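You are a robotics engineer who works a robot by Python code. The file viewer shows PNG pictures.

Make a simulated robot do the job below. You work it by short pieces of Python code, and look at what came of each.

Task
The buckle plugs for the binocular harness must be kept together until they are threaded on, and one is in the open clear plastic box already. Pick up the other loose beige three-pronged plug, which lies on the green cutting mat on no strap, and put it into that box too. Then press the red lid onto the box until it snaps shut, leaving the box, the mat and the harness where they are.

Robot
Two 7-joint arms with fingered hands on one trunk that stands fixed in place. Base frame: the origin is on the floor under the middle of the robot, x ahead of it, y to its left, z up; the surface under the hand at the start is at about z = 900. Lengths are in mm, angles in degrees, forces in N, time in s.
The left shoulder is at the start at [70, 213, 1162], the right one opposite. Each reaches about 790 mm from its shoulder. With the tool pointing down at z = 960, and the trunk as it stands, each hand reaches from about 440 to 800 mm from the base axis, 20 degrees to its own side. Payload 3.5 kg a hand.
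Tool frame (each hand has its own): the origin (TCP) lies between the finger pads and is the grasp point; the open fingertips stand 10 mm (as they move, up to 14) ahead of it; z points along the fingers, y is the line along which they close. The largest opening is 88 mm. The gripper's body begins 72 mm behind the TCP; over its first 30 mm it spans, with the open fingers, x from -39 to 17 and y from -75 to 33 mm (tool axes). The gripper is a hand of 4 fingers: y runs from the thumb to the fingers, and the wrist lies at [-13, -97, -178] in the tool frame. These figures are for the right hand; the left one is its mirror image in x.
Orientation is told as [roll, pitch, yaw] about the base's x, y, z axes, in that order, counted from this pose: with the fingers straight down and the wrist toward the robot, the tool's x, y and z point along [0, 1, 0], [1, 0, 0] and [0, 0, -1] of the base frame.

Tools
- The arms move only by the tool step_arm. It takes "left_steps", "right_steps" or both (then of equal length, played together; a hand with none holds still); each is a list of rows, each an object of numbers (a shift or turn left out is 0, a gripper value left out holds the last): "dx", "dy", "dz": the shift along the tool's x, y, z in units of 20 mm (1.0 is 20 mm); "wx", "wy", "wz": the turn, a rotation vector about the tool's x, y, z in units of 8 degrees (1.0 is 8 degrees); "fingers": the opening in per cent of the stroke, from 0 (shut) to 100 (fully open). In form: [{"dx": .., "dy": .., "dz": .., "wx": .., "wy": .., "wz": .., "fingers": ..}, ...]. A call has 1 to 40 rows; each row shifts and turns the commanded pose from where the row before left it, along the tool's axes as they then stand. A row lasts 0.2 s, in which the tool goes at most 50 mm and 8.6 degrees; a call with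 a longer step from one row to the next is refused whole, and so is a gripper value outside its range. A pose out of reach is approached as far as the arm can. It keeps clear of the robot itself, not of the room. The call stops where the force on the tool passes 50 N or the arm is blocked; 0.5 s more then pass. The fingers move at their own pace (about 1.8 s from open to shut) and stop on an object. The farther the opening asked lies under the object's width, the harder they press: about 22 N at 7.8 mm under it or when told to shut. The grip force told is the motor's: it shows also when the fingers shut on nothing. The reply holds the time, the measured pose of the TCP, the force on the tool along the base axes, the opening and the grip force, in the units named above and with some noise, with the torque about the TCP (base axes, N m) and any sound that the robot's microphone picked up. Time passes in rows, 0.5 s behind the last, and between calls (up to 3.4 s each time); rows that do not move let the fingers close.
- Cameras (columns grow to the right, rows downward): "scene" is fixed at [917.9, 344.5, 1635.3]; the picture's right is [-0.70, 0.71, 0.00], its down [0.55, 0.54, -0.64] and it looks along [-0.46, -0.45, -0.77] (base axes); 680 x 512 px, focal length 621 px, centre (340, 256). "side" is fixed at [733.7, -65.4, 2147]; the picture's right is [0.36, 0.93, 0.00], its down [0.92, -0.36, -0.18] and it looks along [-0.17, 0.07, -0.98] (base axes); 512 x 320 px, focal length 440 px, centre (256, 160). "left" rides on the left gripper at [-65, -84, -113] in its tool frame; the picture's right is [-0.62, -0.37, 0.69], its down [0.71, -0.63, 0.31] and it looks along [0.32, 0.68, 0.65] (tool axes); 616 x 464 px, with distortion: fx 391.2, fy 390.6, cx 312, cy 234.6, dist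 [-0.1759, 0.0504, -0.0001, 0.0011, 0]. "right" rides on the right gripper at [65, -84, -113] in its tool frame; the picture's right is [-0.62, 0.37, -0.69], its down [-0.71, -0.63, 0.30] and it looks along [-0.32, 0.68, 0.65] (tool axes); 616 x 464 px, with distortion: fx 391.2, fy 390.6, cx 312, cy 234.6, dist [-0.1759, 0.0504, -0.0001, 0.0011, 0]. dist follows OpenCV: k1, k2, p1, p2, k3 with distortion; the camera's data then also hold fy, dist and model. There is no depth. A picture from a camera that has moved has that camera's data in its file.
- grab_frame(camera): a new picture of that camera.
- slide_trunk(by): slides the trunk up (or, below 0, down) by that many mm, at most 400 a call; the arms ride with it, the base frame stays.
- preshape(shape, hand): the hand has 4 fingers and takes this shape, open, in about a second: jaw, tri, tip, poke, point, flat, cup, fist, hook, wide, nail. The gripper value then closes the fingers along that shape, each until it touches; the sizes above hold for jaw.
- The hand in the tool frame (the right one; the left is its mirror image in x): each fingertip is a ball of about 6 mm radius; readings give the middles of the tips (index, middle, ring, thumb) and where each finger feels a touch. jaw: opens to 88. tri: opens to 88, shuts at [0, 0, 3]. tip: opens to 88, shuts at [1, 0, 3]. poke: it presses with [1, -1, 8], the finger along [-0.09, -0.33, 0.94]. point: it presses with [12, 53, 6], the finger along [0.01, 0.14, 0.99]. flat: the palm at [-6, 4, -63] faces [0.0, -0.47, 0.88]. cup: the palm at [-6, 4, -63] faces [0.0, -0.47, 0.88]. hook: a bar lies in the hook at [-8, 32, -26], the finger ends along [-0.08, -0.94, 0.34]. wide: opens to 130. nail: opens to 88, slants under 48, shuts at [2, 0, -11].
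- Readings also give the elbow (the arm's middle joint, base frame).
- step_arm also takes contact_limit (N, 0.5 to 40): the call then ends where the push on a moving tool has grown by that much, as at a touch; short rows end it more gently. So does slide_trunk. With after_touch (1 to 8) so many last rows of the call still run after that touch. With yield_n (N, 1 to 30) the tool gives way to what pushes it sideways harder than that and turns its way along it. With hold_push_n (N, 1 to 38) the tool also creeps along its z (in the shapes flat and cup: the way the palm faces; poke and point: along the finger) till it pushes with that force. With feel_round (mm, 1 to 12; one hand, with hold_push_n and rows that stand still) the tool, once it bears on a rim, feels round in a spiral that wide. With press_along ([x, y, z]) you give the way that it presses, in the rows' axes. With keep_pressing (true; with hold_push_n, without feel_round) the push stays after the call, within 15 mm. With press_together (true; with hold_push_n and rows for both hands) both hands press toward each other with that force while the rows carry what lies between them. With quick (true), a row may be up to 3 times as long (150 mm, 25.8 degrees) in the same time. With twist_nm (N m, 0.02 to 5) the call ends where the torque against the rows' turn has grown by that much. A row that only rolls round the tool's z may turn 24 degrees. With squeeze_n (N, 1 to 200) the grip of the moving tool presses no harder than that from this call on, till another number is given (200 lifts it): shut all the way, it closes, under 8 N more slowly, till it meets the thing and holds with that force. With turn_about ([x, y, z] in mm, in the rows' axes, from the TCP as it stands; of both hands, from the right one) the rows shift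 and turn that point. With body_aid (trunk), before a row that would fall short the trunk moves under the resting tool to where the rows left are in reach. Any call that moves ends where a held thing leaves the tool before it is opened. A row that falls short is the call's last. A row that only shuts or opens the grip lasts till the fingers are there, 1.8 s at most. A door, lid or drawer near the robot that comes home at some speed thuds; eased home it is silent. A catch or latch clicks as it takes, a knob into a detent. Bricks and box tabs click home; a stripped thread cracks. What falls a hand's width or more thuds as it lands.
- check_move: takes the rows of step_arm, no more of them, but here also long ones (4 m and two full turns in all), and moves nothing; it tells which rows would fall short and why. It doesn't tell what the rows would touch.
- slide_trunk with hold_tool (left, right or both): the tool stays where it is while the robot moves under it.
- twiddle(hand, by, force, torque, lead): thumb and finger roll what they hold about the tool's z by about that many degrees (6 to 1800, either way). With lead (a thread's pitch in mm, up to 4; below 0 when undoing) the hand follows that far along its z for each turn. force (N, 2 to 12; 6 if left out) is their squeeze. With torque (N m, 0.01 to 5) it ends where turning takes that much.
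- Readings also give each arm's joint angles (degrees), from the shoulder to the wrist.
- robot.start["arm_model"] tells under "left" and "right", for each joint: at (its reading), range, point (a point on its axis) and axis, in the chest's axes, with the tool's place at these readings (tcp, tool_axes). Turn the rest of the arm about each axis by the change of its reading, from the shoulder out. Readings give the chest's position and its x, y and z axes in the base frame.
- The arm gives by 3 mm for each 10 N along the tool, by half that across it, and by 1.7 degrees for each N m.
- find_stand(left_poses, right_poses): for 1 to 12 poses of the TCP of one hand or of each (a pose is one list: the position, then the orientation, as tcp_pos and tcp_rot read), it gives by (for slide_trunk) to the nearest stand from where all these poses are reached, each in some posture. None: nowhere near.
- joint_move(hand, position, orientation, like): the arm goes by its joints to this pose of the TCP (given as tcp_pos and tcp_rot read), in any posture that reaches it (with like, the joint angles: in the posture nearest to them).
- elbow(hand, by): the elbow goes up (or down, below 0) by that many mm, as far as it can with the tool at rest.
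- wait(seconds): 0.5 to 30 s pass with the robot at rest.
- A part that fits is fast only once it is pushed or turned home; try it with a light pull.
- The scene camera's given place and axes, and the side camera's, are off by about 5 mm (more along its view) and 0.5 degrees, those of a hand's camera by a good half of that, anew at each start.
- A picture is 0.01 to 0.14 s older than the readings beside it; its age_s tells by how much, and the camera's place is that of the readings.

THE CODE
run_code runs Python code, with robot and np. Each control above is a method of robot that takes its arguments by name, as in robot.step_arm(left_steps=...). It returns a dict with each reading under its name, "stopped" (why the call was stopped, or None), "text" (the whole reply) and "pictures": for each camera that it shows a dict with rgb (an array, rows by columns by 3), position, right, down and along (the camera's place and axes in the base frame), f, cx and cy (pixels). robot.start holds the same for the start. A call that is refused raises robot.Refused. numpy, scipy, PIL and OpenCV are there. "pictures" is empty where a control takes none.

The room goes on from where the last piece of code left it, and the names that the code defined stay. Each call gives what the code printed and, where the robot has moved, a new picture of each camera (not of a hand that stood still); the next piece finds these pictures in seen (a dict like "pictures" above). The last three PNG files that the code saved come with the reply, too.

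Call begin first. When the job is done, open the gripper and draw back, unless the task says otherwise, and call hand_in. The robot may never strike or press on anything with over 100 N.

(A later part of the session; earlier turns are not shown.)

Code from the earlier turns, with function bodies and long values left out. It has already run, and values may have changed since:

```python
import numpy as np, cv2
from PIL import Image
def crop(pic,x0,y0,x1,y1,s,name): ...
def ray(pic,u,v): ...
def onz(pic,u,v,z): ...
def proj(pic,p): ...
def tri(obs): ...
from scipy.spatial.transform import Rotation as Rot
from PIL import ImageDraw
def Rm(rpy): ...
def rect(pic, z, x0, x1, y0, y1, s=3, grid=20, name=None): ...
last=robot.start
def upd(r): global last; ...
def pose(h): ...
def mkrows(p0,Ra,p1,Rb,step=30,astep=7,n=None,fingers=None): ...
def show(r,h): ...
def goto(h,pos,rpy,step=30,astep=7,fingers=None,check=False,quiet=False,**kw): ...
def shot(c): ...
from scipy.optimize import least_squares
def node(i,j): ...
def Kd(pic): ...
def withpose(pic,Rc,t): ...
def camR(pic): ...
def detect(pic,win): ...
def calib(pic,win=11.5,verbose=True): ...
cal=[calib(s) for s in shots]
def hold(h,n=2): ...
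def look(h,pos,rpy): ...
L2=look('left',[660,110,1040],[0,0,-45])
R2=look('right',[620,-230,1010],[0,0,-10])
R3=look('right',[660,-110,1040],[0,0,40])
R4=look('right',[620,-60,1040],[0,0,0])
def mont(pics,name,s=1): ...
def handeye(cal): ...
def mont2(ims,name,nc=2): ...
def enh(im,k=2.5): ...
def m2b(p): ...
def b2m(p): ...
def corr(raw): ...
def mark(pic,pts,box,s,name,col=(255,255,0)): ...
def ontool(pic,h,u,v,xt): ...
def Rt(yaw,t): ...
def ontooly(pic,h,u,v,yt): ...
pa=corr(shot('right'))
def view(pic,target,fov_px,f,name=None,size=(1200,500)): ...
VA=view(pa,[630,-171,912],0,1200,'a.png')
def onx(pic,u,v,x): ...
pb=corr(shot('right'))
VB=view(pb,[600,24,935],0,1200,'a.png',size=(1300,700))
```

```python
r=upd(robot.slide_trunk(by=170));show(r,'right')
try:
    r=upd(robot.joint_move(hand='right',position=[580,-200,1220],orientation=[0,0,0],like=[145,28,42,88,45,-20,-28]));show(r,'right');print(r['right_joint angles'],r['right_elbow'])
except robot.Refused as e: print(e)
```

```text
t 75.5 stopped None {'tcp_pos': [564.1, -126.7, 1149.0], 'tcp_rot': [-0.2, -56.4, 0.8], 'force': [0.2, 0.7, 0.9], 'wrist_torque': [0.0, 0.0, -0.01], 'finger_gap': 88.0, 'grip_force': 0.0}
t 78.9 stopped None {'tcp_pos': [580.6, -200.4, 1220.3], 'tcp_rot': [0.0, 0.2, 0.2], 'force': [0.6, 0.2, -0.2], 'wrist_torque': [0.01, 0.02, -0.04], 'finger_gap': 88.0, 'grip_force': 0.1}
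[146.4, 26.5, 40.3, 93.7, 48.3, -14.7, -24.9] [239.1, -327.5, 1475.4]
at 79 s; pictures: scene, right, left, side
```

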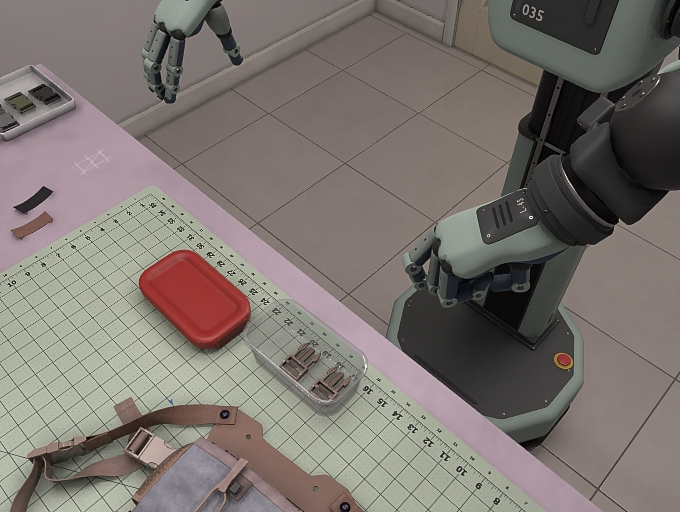

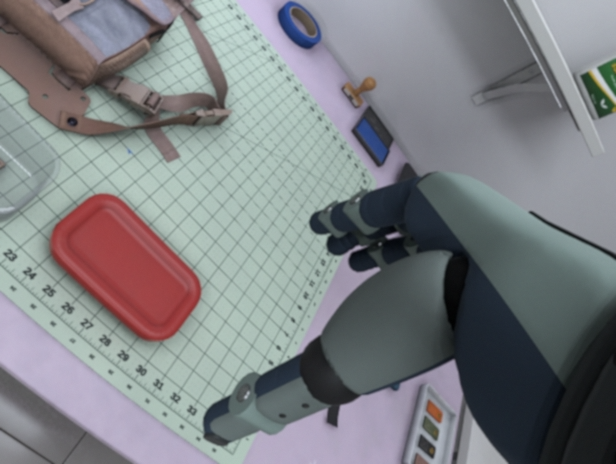

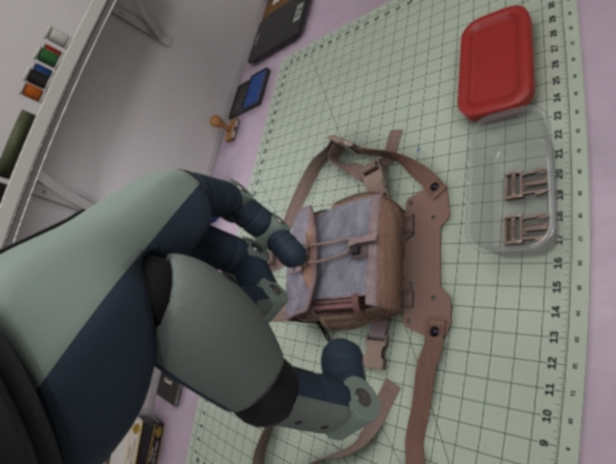

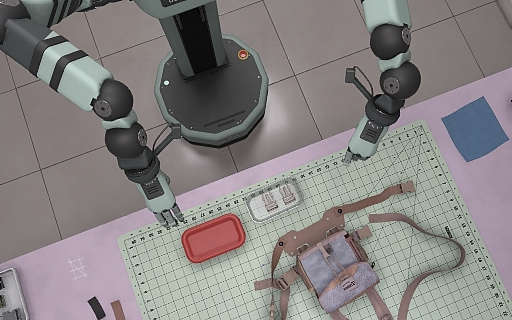

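```python
r=upd(robot.slide_trunk(by=-160));show(r,'right')
def shotavg(c,n=5):
    ps=[shot(c) for i in range(n)];p=dict(ps[-1]);p['rgb']=np.mean([q['rgb'] for q in ps],0).round().astype(np.uint8)
    for k in('position','right','down','along'):p[k]=np.mean([q[k] for q in ps],0)
    return p
def look(h,pos,rpy):
    r=goto(h,pos,rpy,quiet=True); r=hold(h,2);show(r,h); p=shotavg(h); c=calib(p); cal.append(c); return c
S1=calib(shotavg('scene',8))
B1=look('left',[670,110,1040],[0,0,-45])
B2=look('left',[650,50,1030],[0,0,-50])
goto('left',[600,250,1060],[0,0,-30])
B3=look('right',[670,-30,1040],[0,0,35])
B4=look('right',[640,-30,1050],[0,0,10])
B5=look('right',[680,-70,1020],[0,0,45])
ims=[enh(rect(c,958,590,710,-80,120,3.5,grid=10)) for c in (S1,B1,B2,B3,B4,B5)]
mont2(ims,'a.png')
```

```text
t 81.4 stopped None {'tcp_pos': [580.3, -198.4, 1060.6], 'tcp_rot': [0.0, 0.1, 0.3], 'force': [-0.6, -0.7, -0.1], 'wrist_torque': [-0.01, 0.0, -0.03], 'finger_gap': 88.0, 'grip_force': 0.1}
scene n 128 med 0.07 dpos [-4.1 -1.7 -2.7] drot [ 0.12  0.37 -0.18]
t 83.8 stopped None {'tcp_pos': [672.0, 110.8, 1040.0], 'tcp_rot': [0.1, 0.0, -45.2], 'force': [-0.6, -0.2, -0.7], 'wrist_torque': [0.04, -0.02, 0.01], 'finger_gap': 38.8, 'grip_force': 0.1}
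   > left joints allow a turn about the tool's z of: [20.0, -80.0]
left n 71 med 0.09 dpos [-0.2 -1.  -2.3] drot [ 0.01 -0.12  0.35]
t 85.4 stopped None {'tcp_pos': [650.4, 47.6, 1029.4], 'tcp_rot': [-0.1, 0.3, -49.9], 'force': [0.8, 0.7, 0.7], 'wrist_torque': [-0.01, -0.05, 0.01], 'finger_gap': 38.8, 'grip_force': 0.0}
   > left joints allow a turn about the tool's z of: [30.0, -80.0]
left n 73 med 0.11 dpos [ 0.1 -2.  -2.1] drot [ 0.01 -0.23  0.29]
t 88.1 stopped None {'tcp_pos': [598.7, 251.0, 1060.7], 'tcp_rot': [-0.1, -0.2, -30.5], 'force': [-0.2, -0.7, -0.3], 'wrist_torque': [0.0, -0.01, 0.0], 'finger_gap': 38.8, 'grip_force': 0.1}
   > left joints allow a turn about the tool's z of: [70.0, -110.0]
t 91.9 stopped None {'tcp_pos': [668.0, -30.0, 1038.0], 'tcp_rot': [0.1, 0.1, 34.9], 'force': [0.2, -0.9, -0.8], 'wrist_torque': [0.0, -0.01, -0.04], 'finger_gap': 88.0, 'grip_force': 0.0}
   > right joints allow a turn about the tool's z of: [50.0, -30.0]
right n 55 med 0.09 dpos [0.8 1.  0.7] drot [-0.08  0.07  0.08]
t 93.7 stopped None {'tcp_pos': [640.5, -31.2, 1053.0], 'tcp_rot': [-0.2, -0.2, 9.9], 'force': [-0.9, 0.5, -0.3], 'wrist_torque': [0.06, -0.01, -0.01], 'finger_gap': 88.0, 'grip_force': 0.1}
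   > right joints allow a turn about the tool's z of: [30.0, -70.0]
right n 61 med 0.11 dpos [ 0.5 -0.9  0.3] drot [-0.03  0.16  0.03]
t 96.0 stopped None {'tcp_pos': [683.2, -69.4, 1019.0], 'tcp_rot': [0.1, 0.3, 45.1], 'force': [-1.0, -0.6, 0.4], 'wrist_torque': [0.0, -0.02, 0.0], 'finger_gap': 88.0, 'grip_force': 0.0}
   > right joints allow a turn about the tool's z of: [70.0, -20.0]
right n 55 med 0.11 dpos [0.3 0.9 1.1] drot [-0.06  0.17  0.04]
at 96 s; pictures: scene, right, left, side, a.png
```

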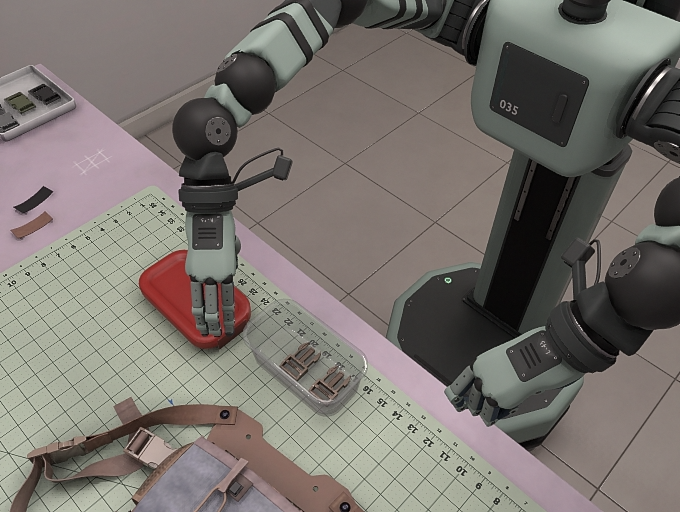

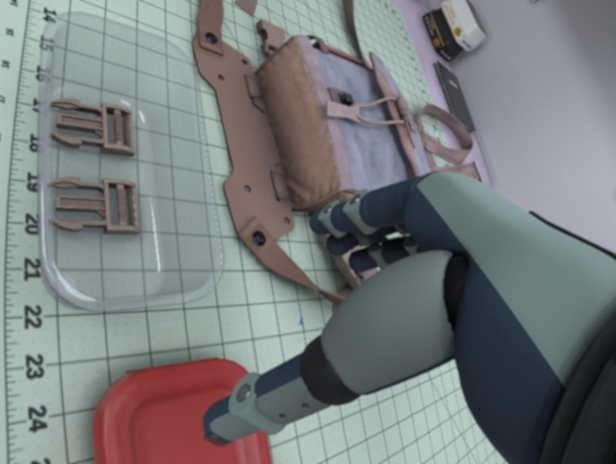

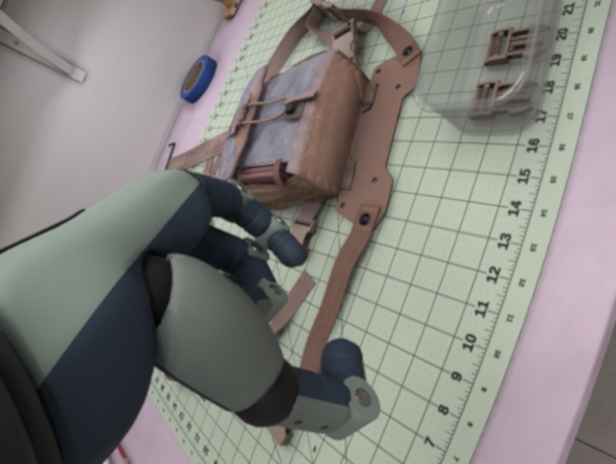

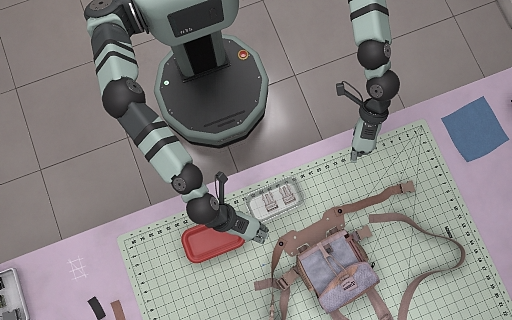

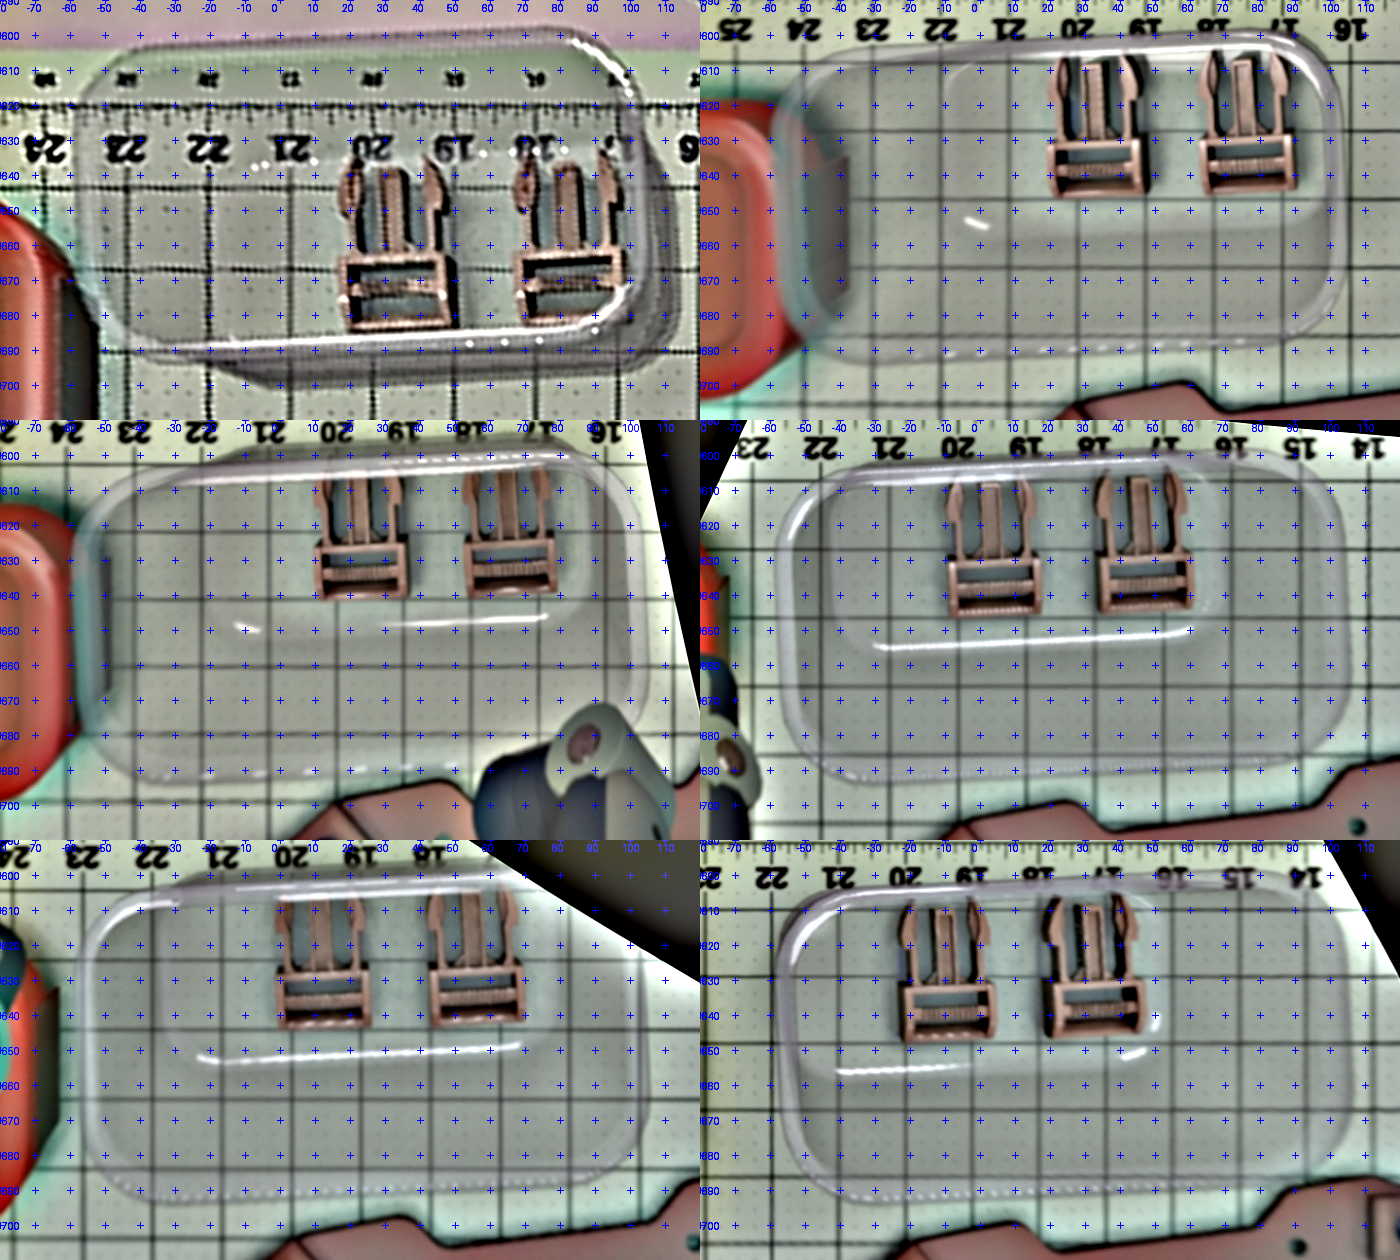

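```python
from scipy.ndimage import map_coordinates, gaussian_filter
from scipy.optimize import minimize
def rr(cx,cy,yaw,b,a,r,z,n=(14,30,8)):
    # b half width (x), a half length (y)
    pts=[];nr=[]
    for s in(1,-1):
        for t in np.linspace(-1,1,n[1]): pts.append([s*b,t*(a-r)]);nr.append([s,0])
        for t in np.linspace(-1,1,n[0]): pts.append([t*(b-r),s*a]);nr.append([0,s])
        for s2 in(1,-1):
            for t in np.linspace(0,np.pi/2,n[2]+2)[1:-1]:
                pts.append([s*(b-r+r*np.cos(t)),s2*(a-r+r*np.sin(t))]);nr.append([s*np.cos(t),s2*np.sin(t)])
    c,s=np.cos(np.radians(yaw)),np.sin(np.radians(yaw));M=np.array([[c,-s],[s,c]])
    pts=np.array(pts)@M.T+[cx,cy];nr=np.array(nr)@M.T
    return np.c_[pts,np.full(len(pts),z)],np.c_[nr,np.zeros(len(nr))]
def samp(img,pic,pts):
    uv=proj(pic,pts);return map_coordinates(img,[uv[:,1],uv[:,0]],order=1,mode='nearest')
def boxscore(z,views):
    pts,nr=rr(*z,n=(24,60,14));sc=0
    for pic,img in views:
        g=samp(img,pic,pts+0.8*nr)-samp(img,pic,pts-0.8*nr)
        sc+=np.clip(g,-0.02,0.02).mean()
    return -sc*100
def greenness(p):
    a=p['rgb'].astype(float)+1;return gaussian_filter(np.log(a[...,1]/(0.5*a[...,0]+0.5*a[...,2])),0.6)
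def fitbox(vs,z0,free=range(7)):
    views=[(p,greenness(p)) for p in vs];z0=np.array(z0,float);free=list(free)
    def f(x):
        z=z0.copy();z[free]=x;return boxscore(z,views)
    x=z0[free]
    for k in range(2):
        r=minimize(f,x,method='Nelder-Mead',options=dict(initial_simplex=np.vstack([x,x+np.eye(len(x))*0.8]),xatol=0.02,fatol=1e-4));x=r.x
    z=z0.copy();z[free]=x;print(z.round(2),r.fun);return z
BX=fitbox([S1,B1,B2,B3,B4,B5],[645.5,23.5,2.3,46,82,25,958.5])
for v in [S1,B1,B2,B3,B4,B5]: fitbox([v],BX,[0,1,2])
def ov(c,z,box,s,outl):
    im=Image.fromarray(enh(rect(c,z,*box,s,grid=0)));d=ImageDraw.Draw(im)
    for q in outl:
        o=c['position'];q=o+(q-o)*(z-o[2])/(q[2]-o[2])
        u,v=(q[1]-box[2])*s,(q[0]-box[0])*s;d.ellipse([u-1,v-1,u+1,v+1],fill=(255,255,0))
    return im
mont2([ov(c,BX[6],(590,710,-80,120),3.5,rr(*BX,n=(5,10,4))[0]) for c in (S1,B1,B2,B3,B4,B5)],'a.png')
```

```text
[645.29  23.35   2.64  45.63  80.98  26.9  958.47] -6.352365994062098
[645.    24.27   2.27  45.63  80.98  26.9  958.47] -0.043561937662134544
[645.18  23.8    2.71  45.63  80.98  26.9  958.47] -1.0225631306694765
[645.49  23.13   2.94  45.63  80.98  26.9  958.47] -1.000460677003728
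[645.21  23.4    2.55  45.63  80.98  26.9  958.47] -1.4859942318173531
[645.48  22.97   2.5   45.63  80.98  26.9  958.47] -1.412692532183067
[645.52  23.2    2.42  45.63  80.98  26.9  958.47] -1.5080498761776053
at 96 s; pictures: a.png
```

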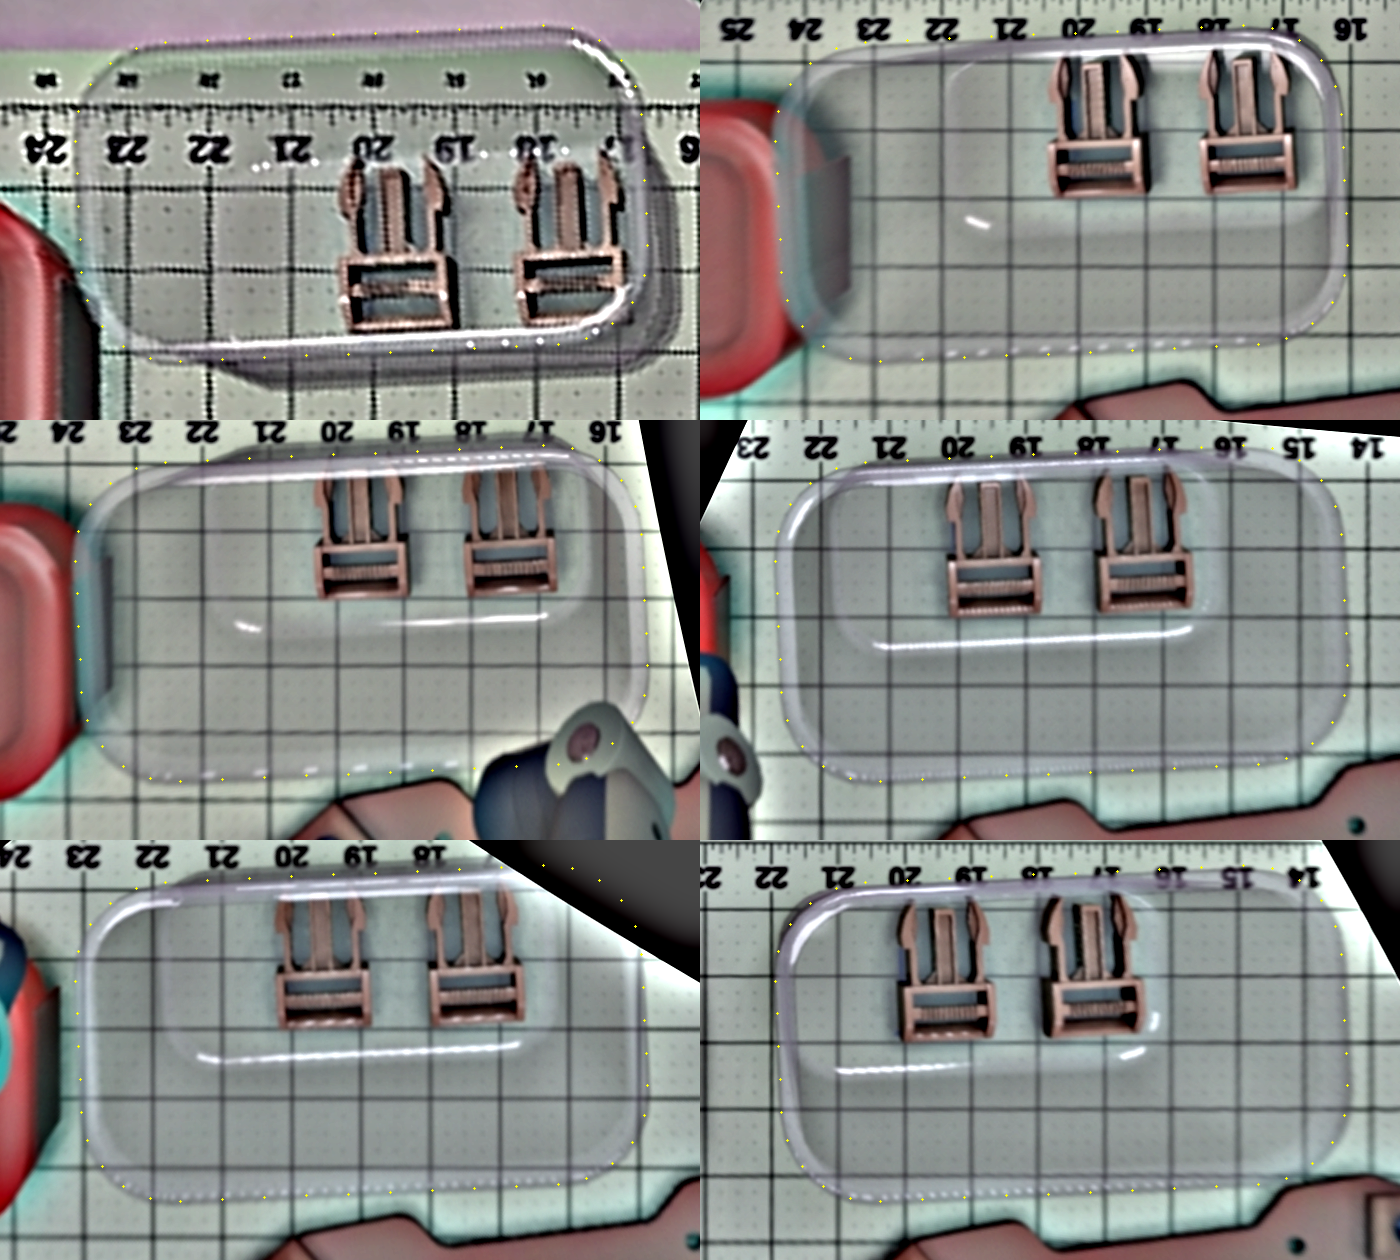

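```python
from scipy.spatial import ConvexHull
def redcontour(pic,up=4):
    a=pic['rgb'].astype(np.float32)
    a=cv2.resize(a,None,fx=up,fy=up,interpolation=cv2.INTER_CUBIC)
    R,Gc,B=a[...,0],a[...,1],a[...,2]
    core=((R>1.75*Gc)&(R>1.6*B)&(R>45)).astype(np.uint8)
    core=cv2.morphologyEx(core,cv2.MORPH_OPEN,np.ones((5,5),np.uint8))
    n,lab,st,_=cv2.connectedComponentsWithStats(core)
    keep=np.isin(lab,[i for i in range(1,n) if st[i,4]>0.1*st[1:,4].max() and st[i,4]>3000]).astype(np.uint8)
    cs,_=cv2.findContours(keep,cv2.RETR_EXTERNAL,cv2.CHAIN_APPROX_NONE)
    D=R-Gc;out=[]
    for c in cs:
        c=c[:,0].astype(float)
        if len(c)<60: continue
        for i in range(0,len(c),8):
            t=c[(i+10)%len(c)]-c[i-10];t/=np.linalg.norm(t)+1e-9;nn=np.array([-t[1],t[0]])
            q=c[i]+nn*8
            if not(16<c[i][0]<a.shape[1]-17 and 16<c[i][1]<a.shape[0]-17): continue
            if keep[int(q[1]),int(q[0])]: nn=-nn
            ss=np.arange(-10,15);pp=c[i]+ss[:,None]*nn
            d=map_coordinates(D,[pp[:,1],pp[:,0]],order=1)
            di,do=d[:3].mean(),d[-3:].mean();mid=(di+do)/2
            k=np.where((d[:-1]>=mid)&(d[1:]<mid))[0]
            if len(k)==0 or di-do<25: continue
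            k=k[0];s=ss[k]+(d[k]-mid)/(d[k]-d[k+1]);p=c[i]+s*nn
            out.append((p+0.5)/up-0.5)
    return np.array(out)
def lidpts(sh):
    b,a,r,hs,ht,ins=sh   # origin: centre of the skirt's bottom plane
    L=[rr(0,0,0,b,a,r,0,n=(2,2,10))[0],rr(0,0,0,b,a,r,hs,n=(2,2,10))[0]]
    for t in(30,60,90):
        i=ins*(1-np.cos(np.radians(t)));L.append(rr(0,0,0,b-i,a-i,r-i,hs+(ht-hs)*np.sin(np.radians(t)),n=(2,2,10))[0])
    return np.vstack(L)
def silres(pic,und,W):
    p=W-pic['position'];x=np.c_[p@pic['right'],p@pic['down']]/(p@pic['along'])[:,None]
    eq=ConvexHull(x).equations
    return (und@eq[:,:2].T+eq[:,2]).max(1)*pic['f']
def undist(pic,c):
    K,d=Kd(pic);return cv2.undistortPoints(c[:,None].astype(float),K,d)[:,0]
def lidW(ps,sh): return lidpts(sh)@Rot.from_euler('xyz',ps[3:],degrees=True).as_matrix().T+ps[:3]
pam=dict(pa);pam['position']=b2m(pa['position']);pbm=dict(pb);pbm['position']=b2m(pb['position'])
LV=[S1,cal[1],cal[4],R2,R3,R4,L2,B5,pam]
LC=[redcontour(p) for p in LV];LU=[undist(p,c) for p,c in zip(LV,LC)]
def f(z):
    W=lidW(np.r_[z[:3],0,0,z[3]],z[4:]);return np.concatenate([silres(p,u,W) for p,u in zip(LV,LU)])
z=np.array([680,-171,909.5,0,49,85,30,14,17,4.])
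for fs in(1.5,0.6,0.4): z=least_squares(f,z,loss='cauchy',f_scale=fs).x
print(z.round(2));LID0=z[:4].copy();SH=z[4:].copy()
W=lidW(np.r_[z[:3],0,0,z[3]],SH)
for p,u in zip(LV,LU):
    e=silres(p,u,W);print(len(e),np.median(e).round(2),np.mean(abs(e)<1).round(2))
HE=handeye(cal)
```

```text
[ 6.7975e+02 -1.7014e+02  9.0968e+02 -2.0000e-02  4.8260e+01  8.4360e+01
  2.9810e+01  1.5220e+01  1.6720e+01  4.4200e+00]
125 0.02 0.96
170 -0.15 0.93
296 -0.06 0.79
301 0.07 0.97
262 -0.15 0.63
266 -0.88 0.52
116 -0.21 0.57
157 -0.3 0.54
111 -0.02 0.98
mat [ 1.43 -0.16  0.68 -0.06] [0.36 0.42 1.42 0.09]
L [ 0.01 -0.52  2.86 -0.24 -0.27 -0.12] R [ 2.1  -1.3   0.42 -0.11 -0.06 -0.02] rms 0.867046789481258
at 96 s; pictures: none, as the robot has not moved
```

```python
GL=m2b([LID0[0],LID0[1],918]);print(GL)
goto('right',[GL[0],GL[1]+3,1000],[0,0,0])
r=upd(robot.preshape(shape='wide',hand='right'));print(r['right_finger_gap'],r['right_fingertips'])
for f_ in(72,80,90):
    r=upd(robot.step_arm(right_steps=[{'fingers':f_}]));print(f_,r['right_finger_gap'],r['right_fingertips'])
p0,Ra=pose('right')
wp=[(p0,Ra),(np.array([681,-167,915.]),Rm([0,0,0])),(np.array([681,-167,1000.]),Rm([0,0,0])),(np.array([646.7,26,1000.]),Rm([0,0,2.5])),(np.array([646.7,26,945.]),Rm([0,0,2.5]))]
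rows=sum([mkrows(*wp[i],*wp[i+1]) for i in range(4)],[])
print(robot.check_move(right_steps=rows)['text'])
```

```text
[ 681.00260269 -170.31457883  918.68373233]
t 98.6 stopped None {'tcp_pos': [680.2, -167.1, 998.0], 'tcp_rot': [0.2, -0.3, 0.0], 'force': [-0.2, 0.9, -0.4], 'wrist_torque': [0.01, 0.0, -0.01], 'finger_gap': 88.0, 'grip_force': 0.0}
   > right joints allow a turn about the tool's z of: [40.0, -60.0]
119.3 [[5.0, 67.1, -8.0], [-9.3, 69.0, -9.9], [-22.8, 69.5, -13.0], [0.1, -69.2, -11.6]]
72 94.7 [[5.2, 52.5, 1.2], [-9.2, 53.3, 2.4], [-23.2, 54.1, -2.3], [-0.3, -52.9, 0.0]]
80 104.1 [[4.8, 57.0, -1.9], [-8.4, 58.2, -1.2], [-23.1, 58.3, -5.0], [-0.2, -58.0, -3.2]]
90 117.2 [[5.9, 64.1, -7.5], [-8.8, 64.2, -6.5], [-22.9, 64.7, -8.8], [-0.1, -65.0, -6.8]]
every row is in reach
right fingertips at the last pose, as now bent (base frame): [[711.0, 35.0, 954.0], [712.0, 20.0, 953.0], [713.0, 6.0, 956.0], [582.0, 24.0, 954.0]]
at 103 s; pictures: scene, right, side
```

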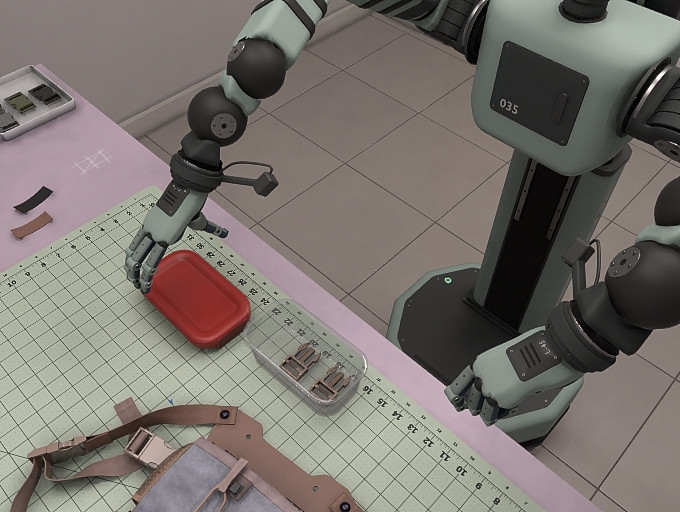

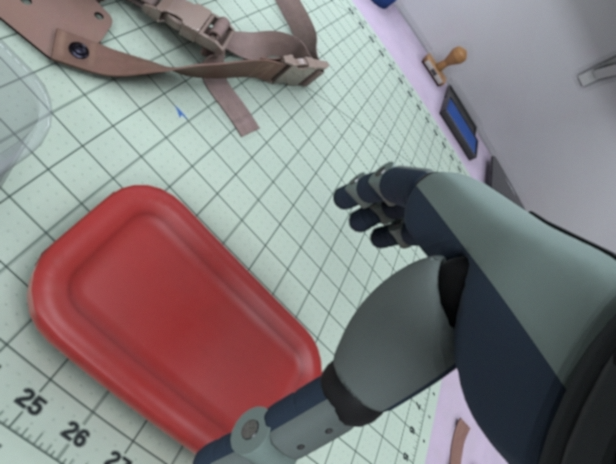

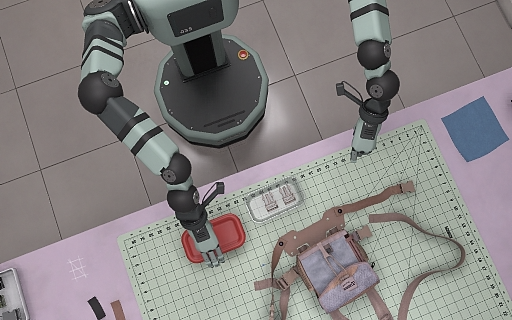

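```python
goto('right',[GL[0],GL[1]+2,945],[0,0,0],step=15)
goto('right',[GL[0],GL[1]+2,917.5],[0,0,0],step=5,contact_limit=3)
r=hold('right',3);show(r,'right')
```

```text
t 104.3 stopped None {'tcp_pos': [682.4, -168.3, 946.3], 'tcp_rot': [0.2, -0.3, 0.0], 'force': [0.5, -0.2, 1.0], 'wrist_torque': [-0.02, -0.01, 0.03], 'finger_gap': 117.2, 'grip_force': 0.1}
   > right joints allow a turn about the tool's z of: [50.0, -70.0]
t 106.0 stopped None {'tcp_pos': [680.2, -166.5, 917.2], 'tcp_rot': [0.0, 0.2, -0.2], 'force': [0.2, 1.0, -0.1], 'wrist_torque': [-0.04, -0.01, 0.0], 'finger_gap': 117.2, 'grip_force': 0.0}
   > right joints allow a turn about the tool's z of: [50.0, -70.0]
t 106.7 stopped None {'tcp_pos': [680.2, -166.5, 917.5], 'tcp_rot': [0.0, 0.2, -0.2], 'force': [-0.8, -0.6, -0.2], 'wrist_torque': [-0.02, 0.01, -0.02], 'finger_gap': 117.2, 'grip_force': 0.0}
   > right joints allow a turn about the tool's z of: [50.0, -70.0]
at 107 s; pictures: scene, right, side
```

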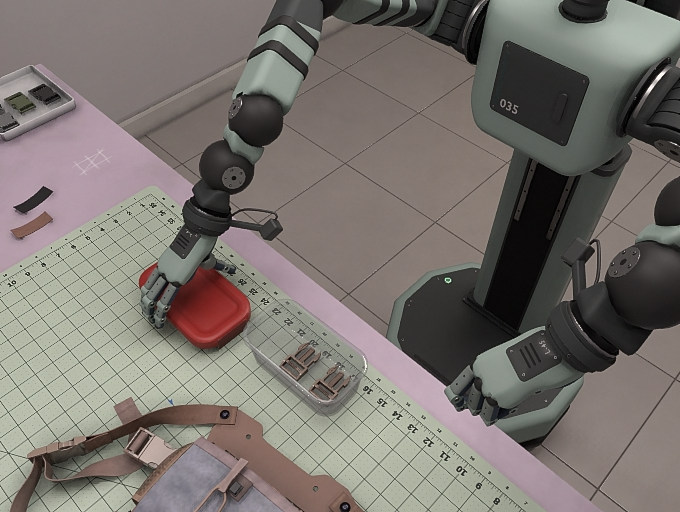

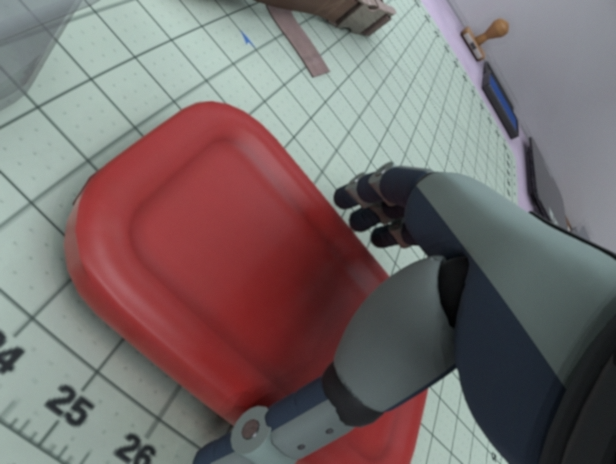

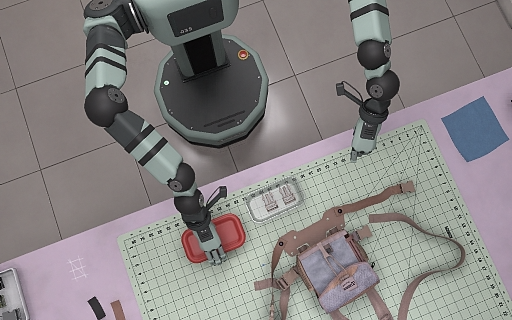

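```python
r=upd(robot.step_arm(right_steps=[{'dz':-0.06},{'fingers':80}]))
r=upd(robot.step_arm(right_steps=[{'fingers':55},{'dz':0},{'dz':0},{'dz':0}],squeeze_n=10));show(r,'right');print(r['right_fingertips'],r.get('right_touch'))
```

```text
t 109.7 stopped None {'tcp_pos': [678.0, -168.7, 922.8], 'tcp_rot': [0.1, 0.3, -0.2], 'force': [-1.3, -0.6, 5.3], 'wrist_torque': [0.02, 0.13, 0.02], 'finger_gap': 90.4, 'grip_force': 10.3}
   > right joints allow a turn about the tool's z of: [50.0, -70.0]
[[5.0, 55.0, -0.1], [-9.4, 52.4, 1.7], [-23.6, 53.0, -0.8], [0.8, -55.7, -0.3]] [[6.0, 49.1, -8.3], [-9.0, 48.9, 2.0], [-23.1, 49.7, -3.0], [-0.3, -49.3, -6.9]]
at 110 s; pictures: scene, right, side
```

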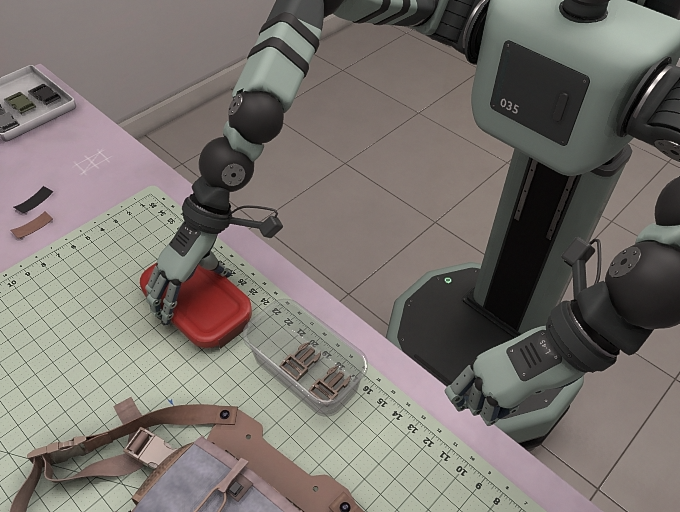

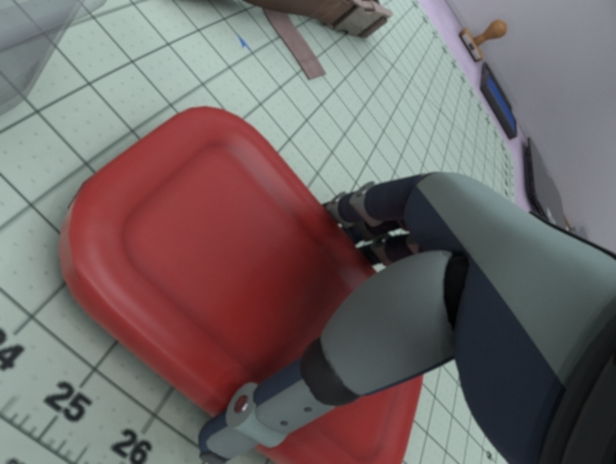

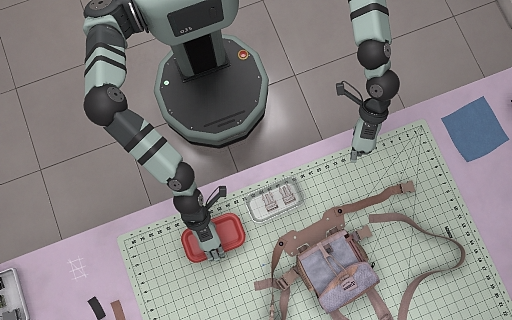

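```python
r=upd(robot.step_arm(right_steps=[{'dz':-0.15}]*3+[{'dz':-0.25}]*3+[{'dz':0}]*2));show(r,'right');print(r['right_fingertips'],r.get('right_touch'))
```

```text
t 111.5 stopped stopped in row 7 (right hand): the held thing left the tool; the commanded pose is now the measured one {'tcp_pos': [678.8, -167.3, 938.5], 'tcp_rot': [0.0, 0.4, -0.2], 'force': [0.5, 0.0, -0.7], 'wrist_torque': [0.01, 0.01, 0.02], 'finger_gap': 74.3, 'grip_force': 9.7}
   > right joints allow a turn about the tool's z of: [50.0, -70.0]
   > stopped in row 7 (right hand): the held thing left the tool; the commanded pose is now the measured one
[[5.0, 42.4, 3.7], [-9.4, 42.5, 2.6], [-23.1, 42.9, -0.6], [0.4, -39.8, 3.2]] None
at 111 s; pictures: scene, right, side
```

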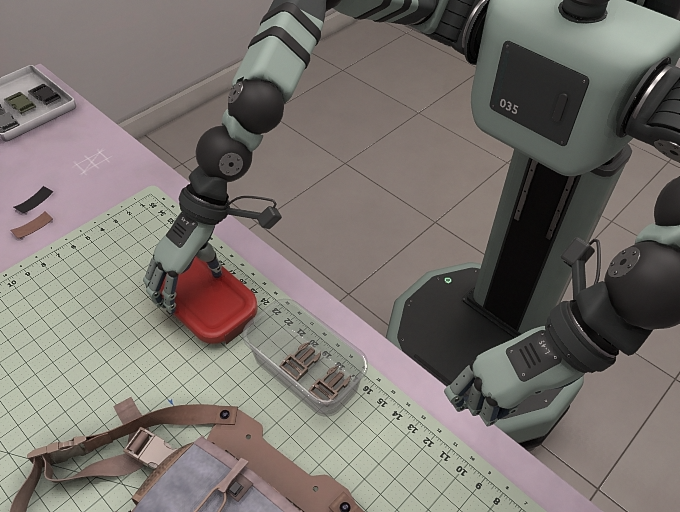

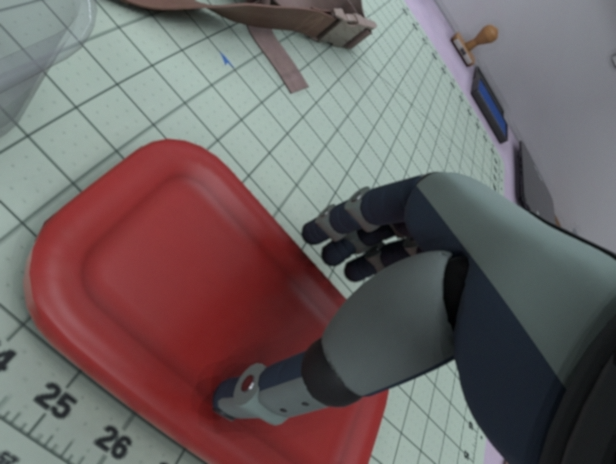

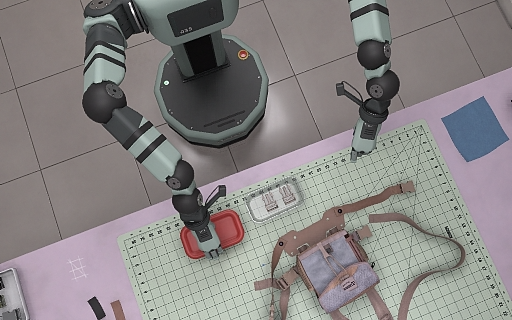

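```python
p0,Ra=pose('right')
goto('right',[675,-168,1000],[0,0,0],step=15)
r=upd(robot.step_arm(right_steps=[{'fingers':74}]));print(r['right_finger_gap'],r['right_fingertips'])
goto('left',[640,60,1040],[0,-25,-70],check=True)
goto('left',[640,60,1040],[0,-25,-70])
hold('left');pl=corr(shotavg('left',3))
VV=view(pl,pose('right')[0]+[0,0,20],0,1500,'a.png',size=(1100,900));print(pl['position'])
```

```text
t 113.0 stopped None {'tcp_pos': [675.3, -168.0, 1000.1], 'tcp_rot': [-0.1, -0.4, -0.1], 'force': [-0.3, 0.0, 0.8], 'wrist_torque': [0.01, 0.03, -0.01], 'finger_gap': 72.6, 'grip_force': 0.1}
   > right joints allow a turn about the tool's z of: [50.0, -70.0]
95.7 [[5.2, 52.7, 0.6], [-9.3, 54.3, 0.9], [-23.0, 54.2, -2.4], [-0.9, -54.0, -1.4]]
every row is in reach
left fingertips at the last pose, as now bent (base frame): [[646.0, 43.0, 1059.0], [640.0, 81.0, 1075.0], [652.0, 91.0, 1080.0], [630.0, 87.0, 1039.0]]
t 116.6 stopped None {'tcp_pos': [640.8, 59.8, 1039.6], 'tcp_rot': [0.1, -25.0, -69.7], 'force': [-0.1, 0.5, 0.1], 'wrist_torque': [0.0, -0.02, -0.03], 'finger_gap': 38.8, 'grip_force': 0.1}
   > left joints allow a turn about the tool's z of: [30.0, -130.0]
[ 537.08756698  151.27433225 1106.9138508 ]
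at 118 s; pictures: scene, right, left, side, a.png
```

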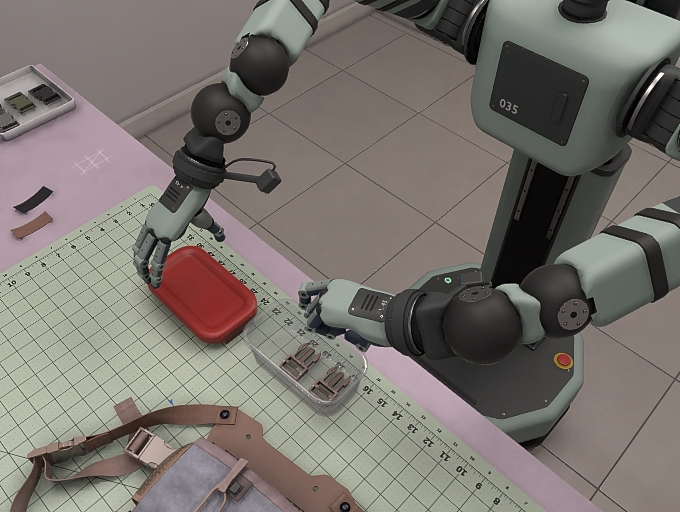

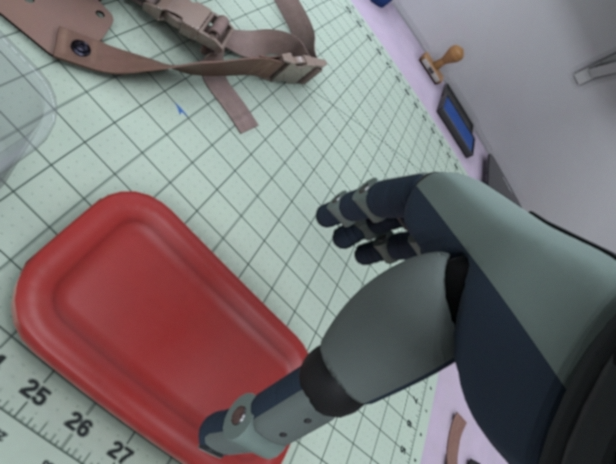

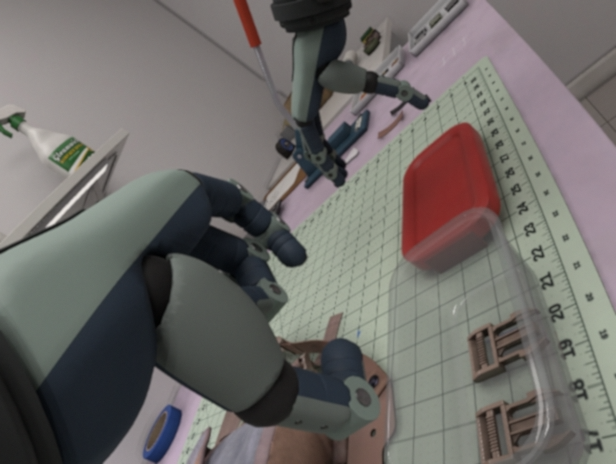

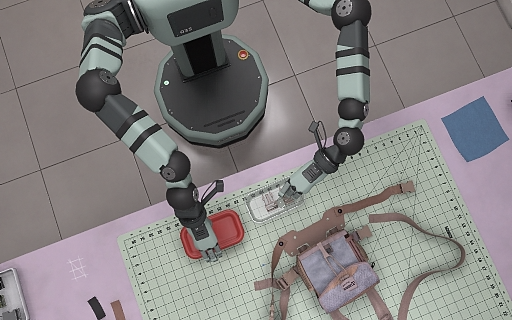

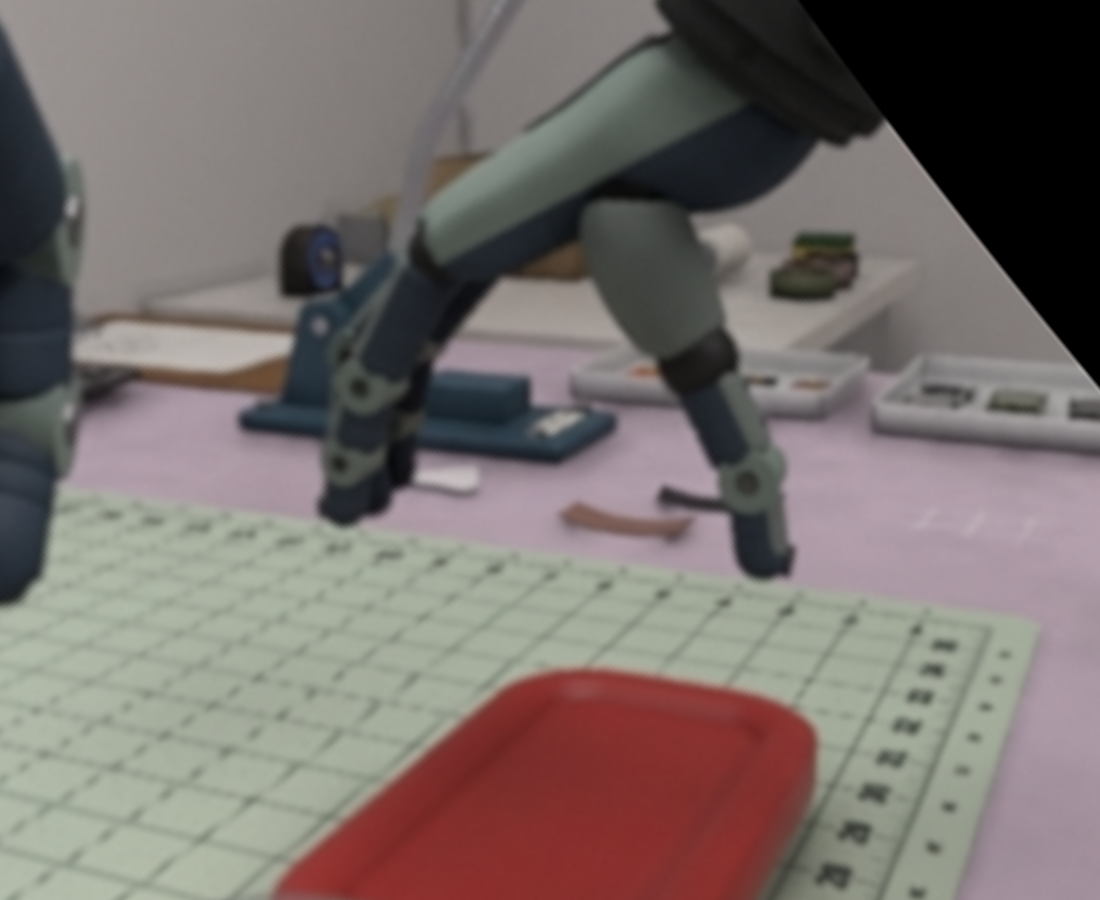

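```python
def fitlid(views,ps0,free=(0,1,5),verbose=True):
    us=[undist(p,redcontour(p)) for p in views];ps0=np.array(ps0,float);free=list(free)
    def f(x):
        ps=ps0.copy();ps[free]=x;W=lidW(ps,SH);return np.concatenate([silres(p,u,W) for p,u in zip(views,us)])
    x=ps0[free]
    for fs in(4,1.5,0.6,0.4): r=least_squares(f,x,loss='cauchy',f_scale=fs);x=r.x
    ps=ps0.copy();ps[free]=x;W=lidW(ps,SH)
    if verbose: print('lid',ps.round(2),[(len(u),float(np.mean(abs(silres(p,u,W))<1).round(2))) for p,u in zip(views,us)])
    return ps
goto('left',[640,70,1010],[0,-25,-70],quiet=True)
hold('right');v1=calib(shotavg('right',3));v2=calib(shotavg('scene',3))
LP=fitlid([v1,v2],[670,-168,LID0[2],0,0,-3])
```

```text
right n 45 med 0.11 dpos [-0.3  0.4  1.2] drot [0.05 0.02 0.01]
scene n 121 med 0.07 dpos [-4.2 -1.6 -2.8] drot [ 0.11  0.36 -0.17]
lid [ 6.6810e+02 -1.6957e+02  9.0968e+02  0.0000e+00  0.0000e+00 -1.8000e-01] [(383, 0.66), (135, 0.79)]
at 119 s; pictures: scene, left, side
```

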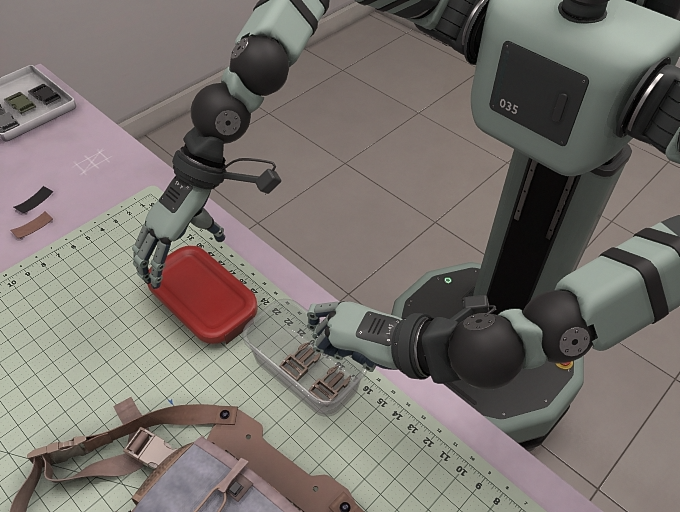

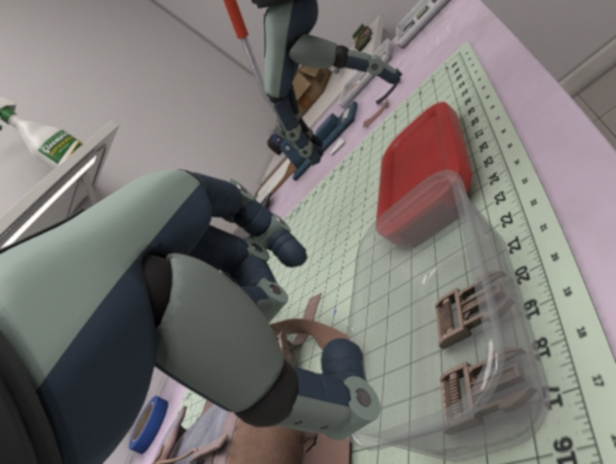

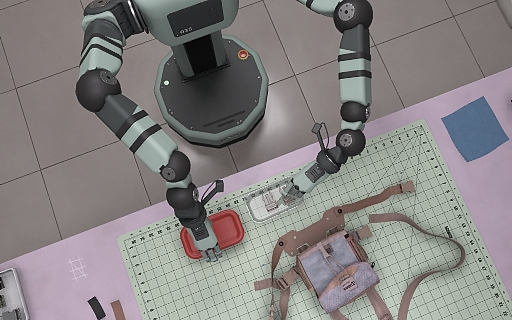

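```python
GL=m2b([LP[0],LP[1],918])
r=upd(robot.step_arm(right_steps=[{'fingers':86}]))
goto('right',[GL[0],GL[1]+2,950],[0,-3,-0.2],step=15)
goto('right',[GL[0],GL[1]+2,916],[0,-3,-0.2],step=5,contact_limit=3)
r=upd(robot.step_arm(right_steps=[{'fingers':79}]));show(r,'right')
r=upd(robot.step_arm(right_steps=[{'fingers':62}]+[{'dz':0}]*5,squeeze_n=4));show(r,'right');print(r['right_fingertips'],r.get('right_touch'))
pl=corr(shotavg('left',3))
VV=view(pl,pose('right')[0]+[0,0,20],0,1800,'a.png',size=(1100,700))
```

```text
t 121.3 stopped None {'tcp_pos': [670.6, -165.9, 952.4], 'tcp_rot': [0.4, -3.0, -0.2], 'force': [0.4, 0.0, 0.4], 'wrist_torque': [0.06, 0.01, -0.03], 'finger_gap': 112.0, 'grip_force': 0.0}
   > right joints allow a turn about the tool's z of: [50.0, -80.0]
t 123.3 stopped None {'tcp_pos': [668.3, -169.8, 915.3], 'tcp_rot': [-0.3, -2.7, -0.2], 'force': [0.8, -0.6, 0.5], 'wrist_torque': [0.03, 0.0, 0.01], 'finger_gap': 112.0, 'grip_force': 0.0}
   > right joints allow a turn about the tool's z of: [50.0, -80.0]
t 124.6 stopped None {'tcp_pos': [670.0, -169.5, 916.1], 'tcp_rot': [-0.3, -2.9, -0.1], 'force': [-0.1, -0.1, 0.8], 'wrist_torque': [-0.02, 0.0, 0.02], 'finger_gap': 103.0, 'grip_force': 6.7}
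   > right joints allow a turn about the tool's z of: [50.0, -80.0]
t 126.1 stopped None {'tcp_pos': [669.9, -169.4, 916.0], 'tcp_rot': [-0.3, -2.9, -0.2], 'force': [-1.0, -0.1, 1.6], 'wrist_torque': [0.01, -0.06, 0.0], 'finger_gap': 99.4, 'grip_force': 3.8}
   > right joints allow a turn about the tool's z of: [50.0, -80.0]
[[6.5, 55.9, -2.7], [-8.5, 54.2, 1.2], [-22.4, 55.2, -2.0], [0.1, -52.9, -0.9]] [[6.0, 50.0, -10.4], [-8.5, 48.6, -0.7], [-23.3, 50.2, -7.3], [0.0, -48.2, -9.8]]
at 126 s; pictures: scene, right, side, a.png
```

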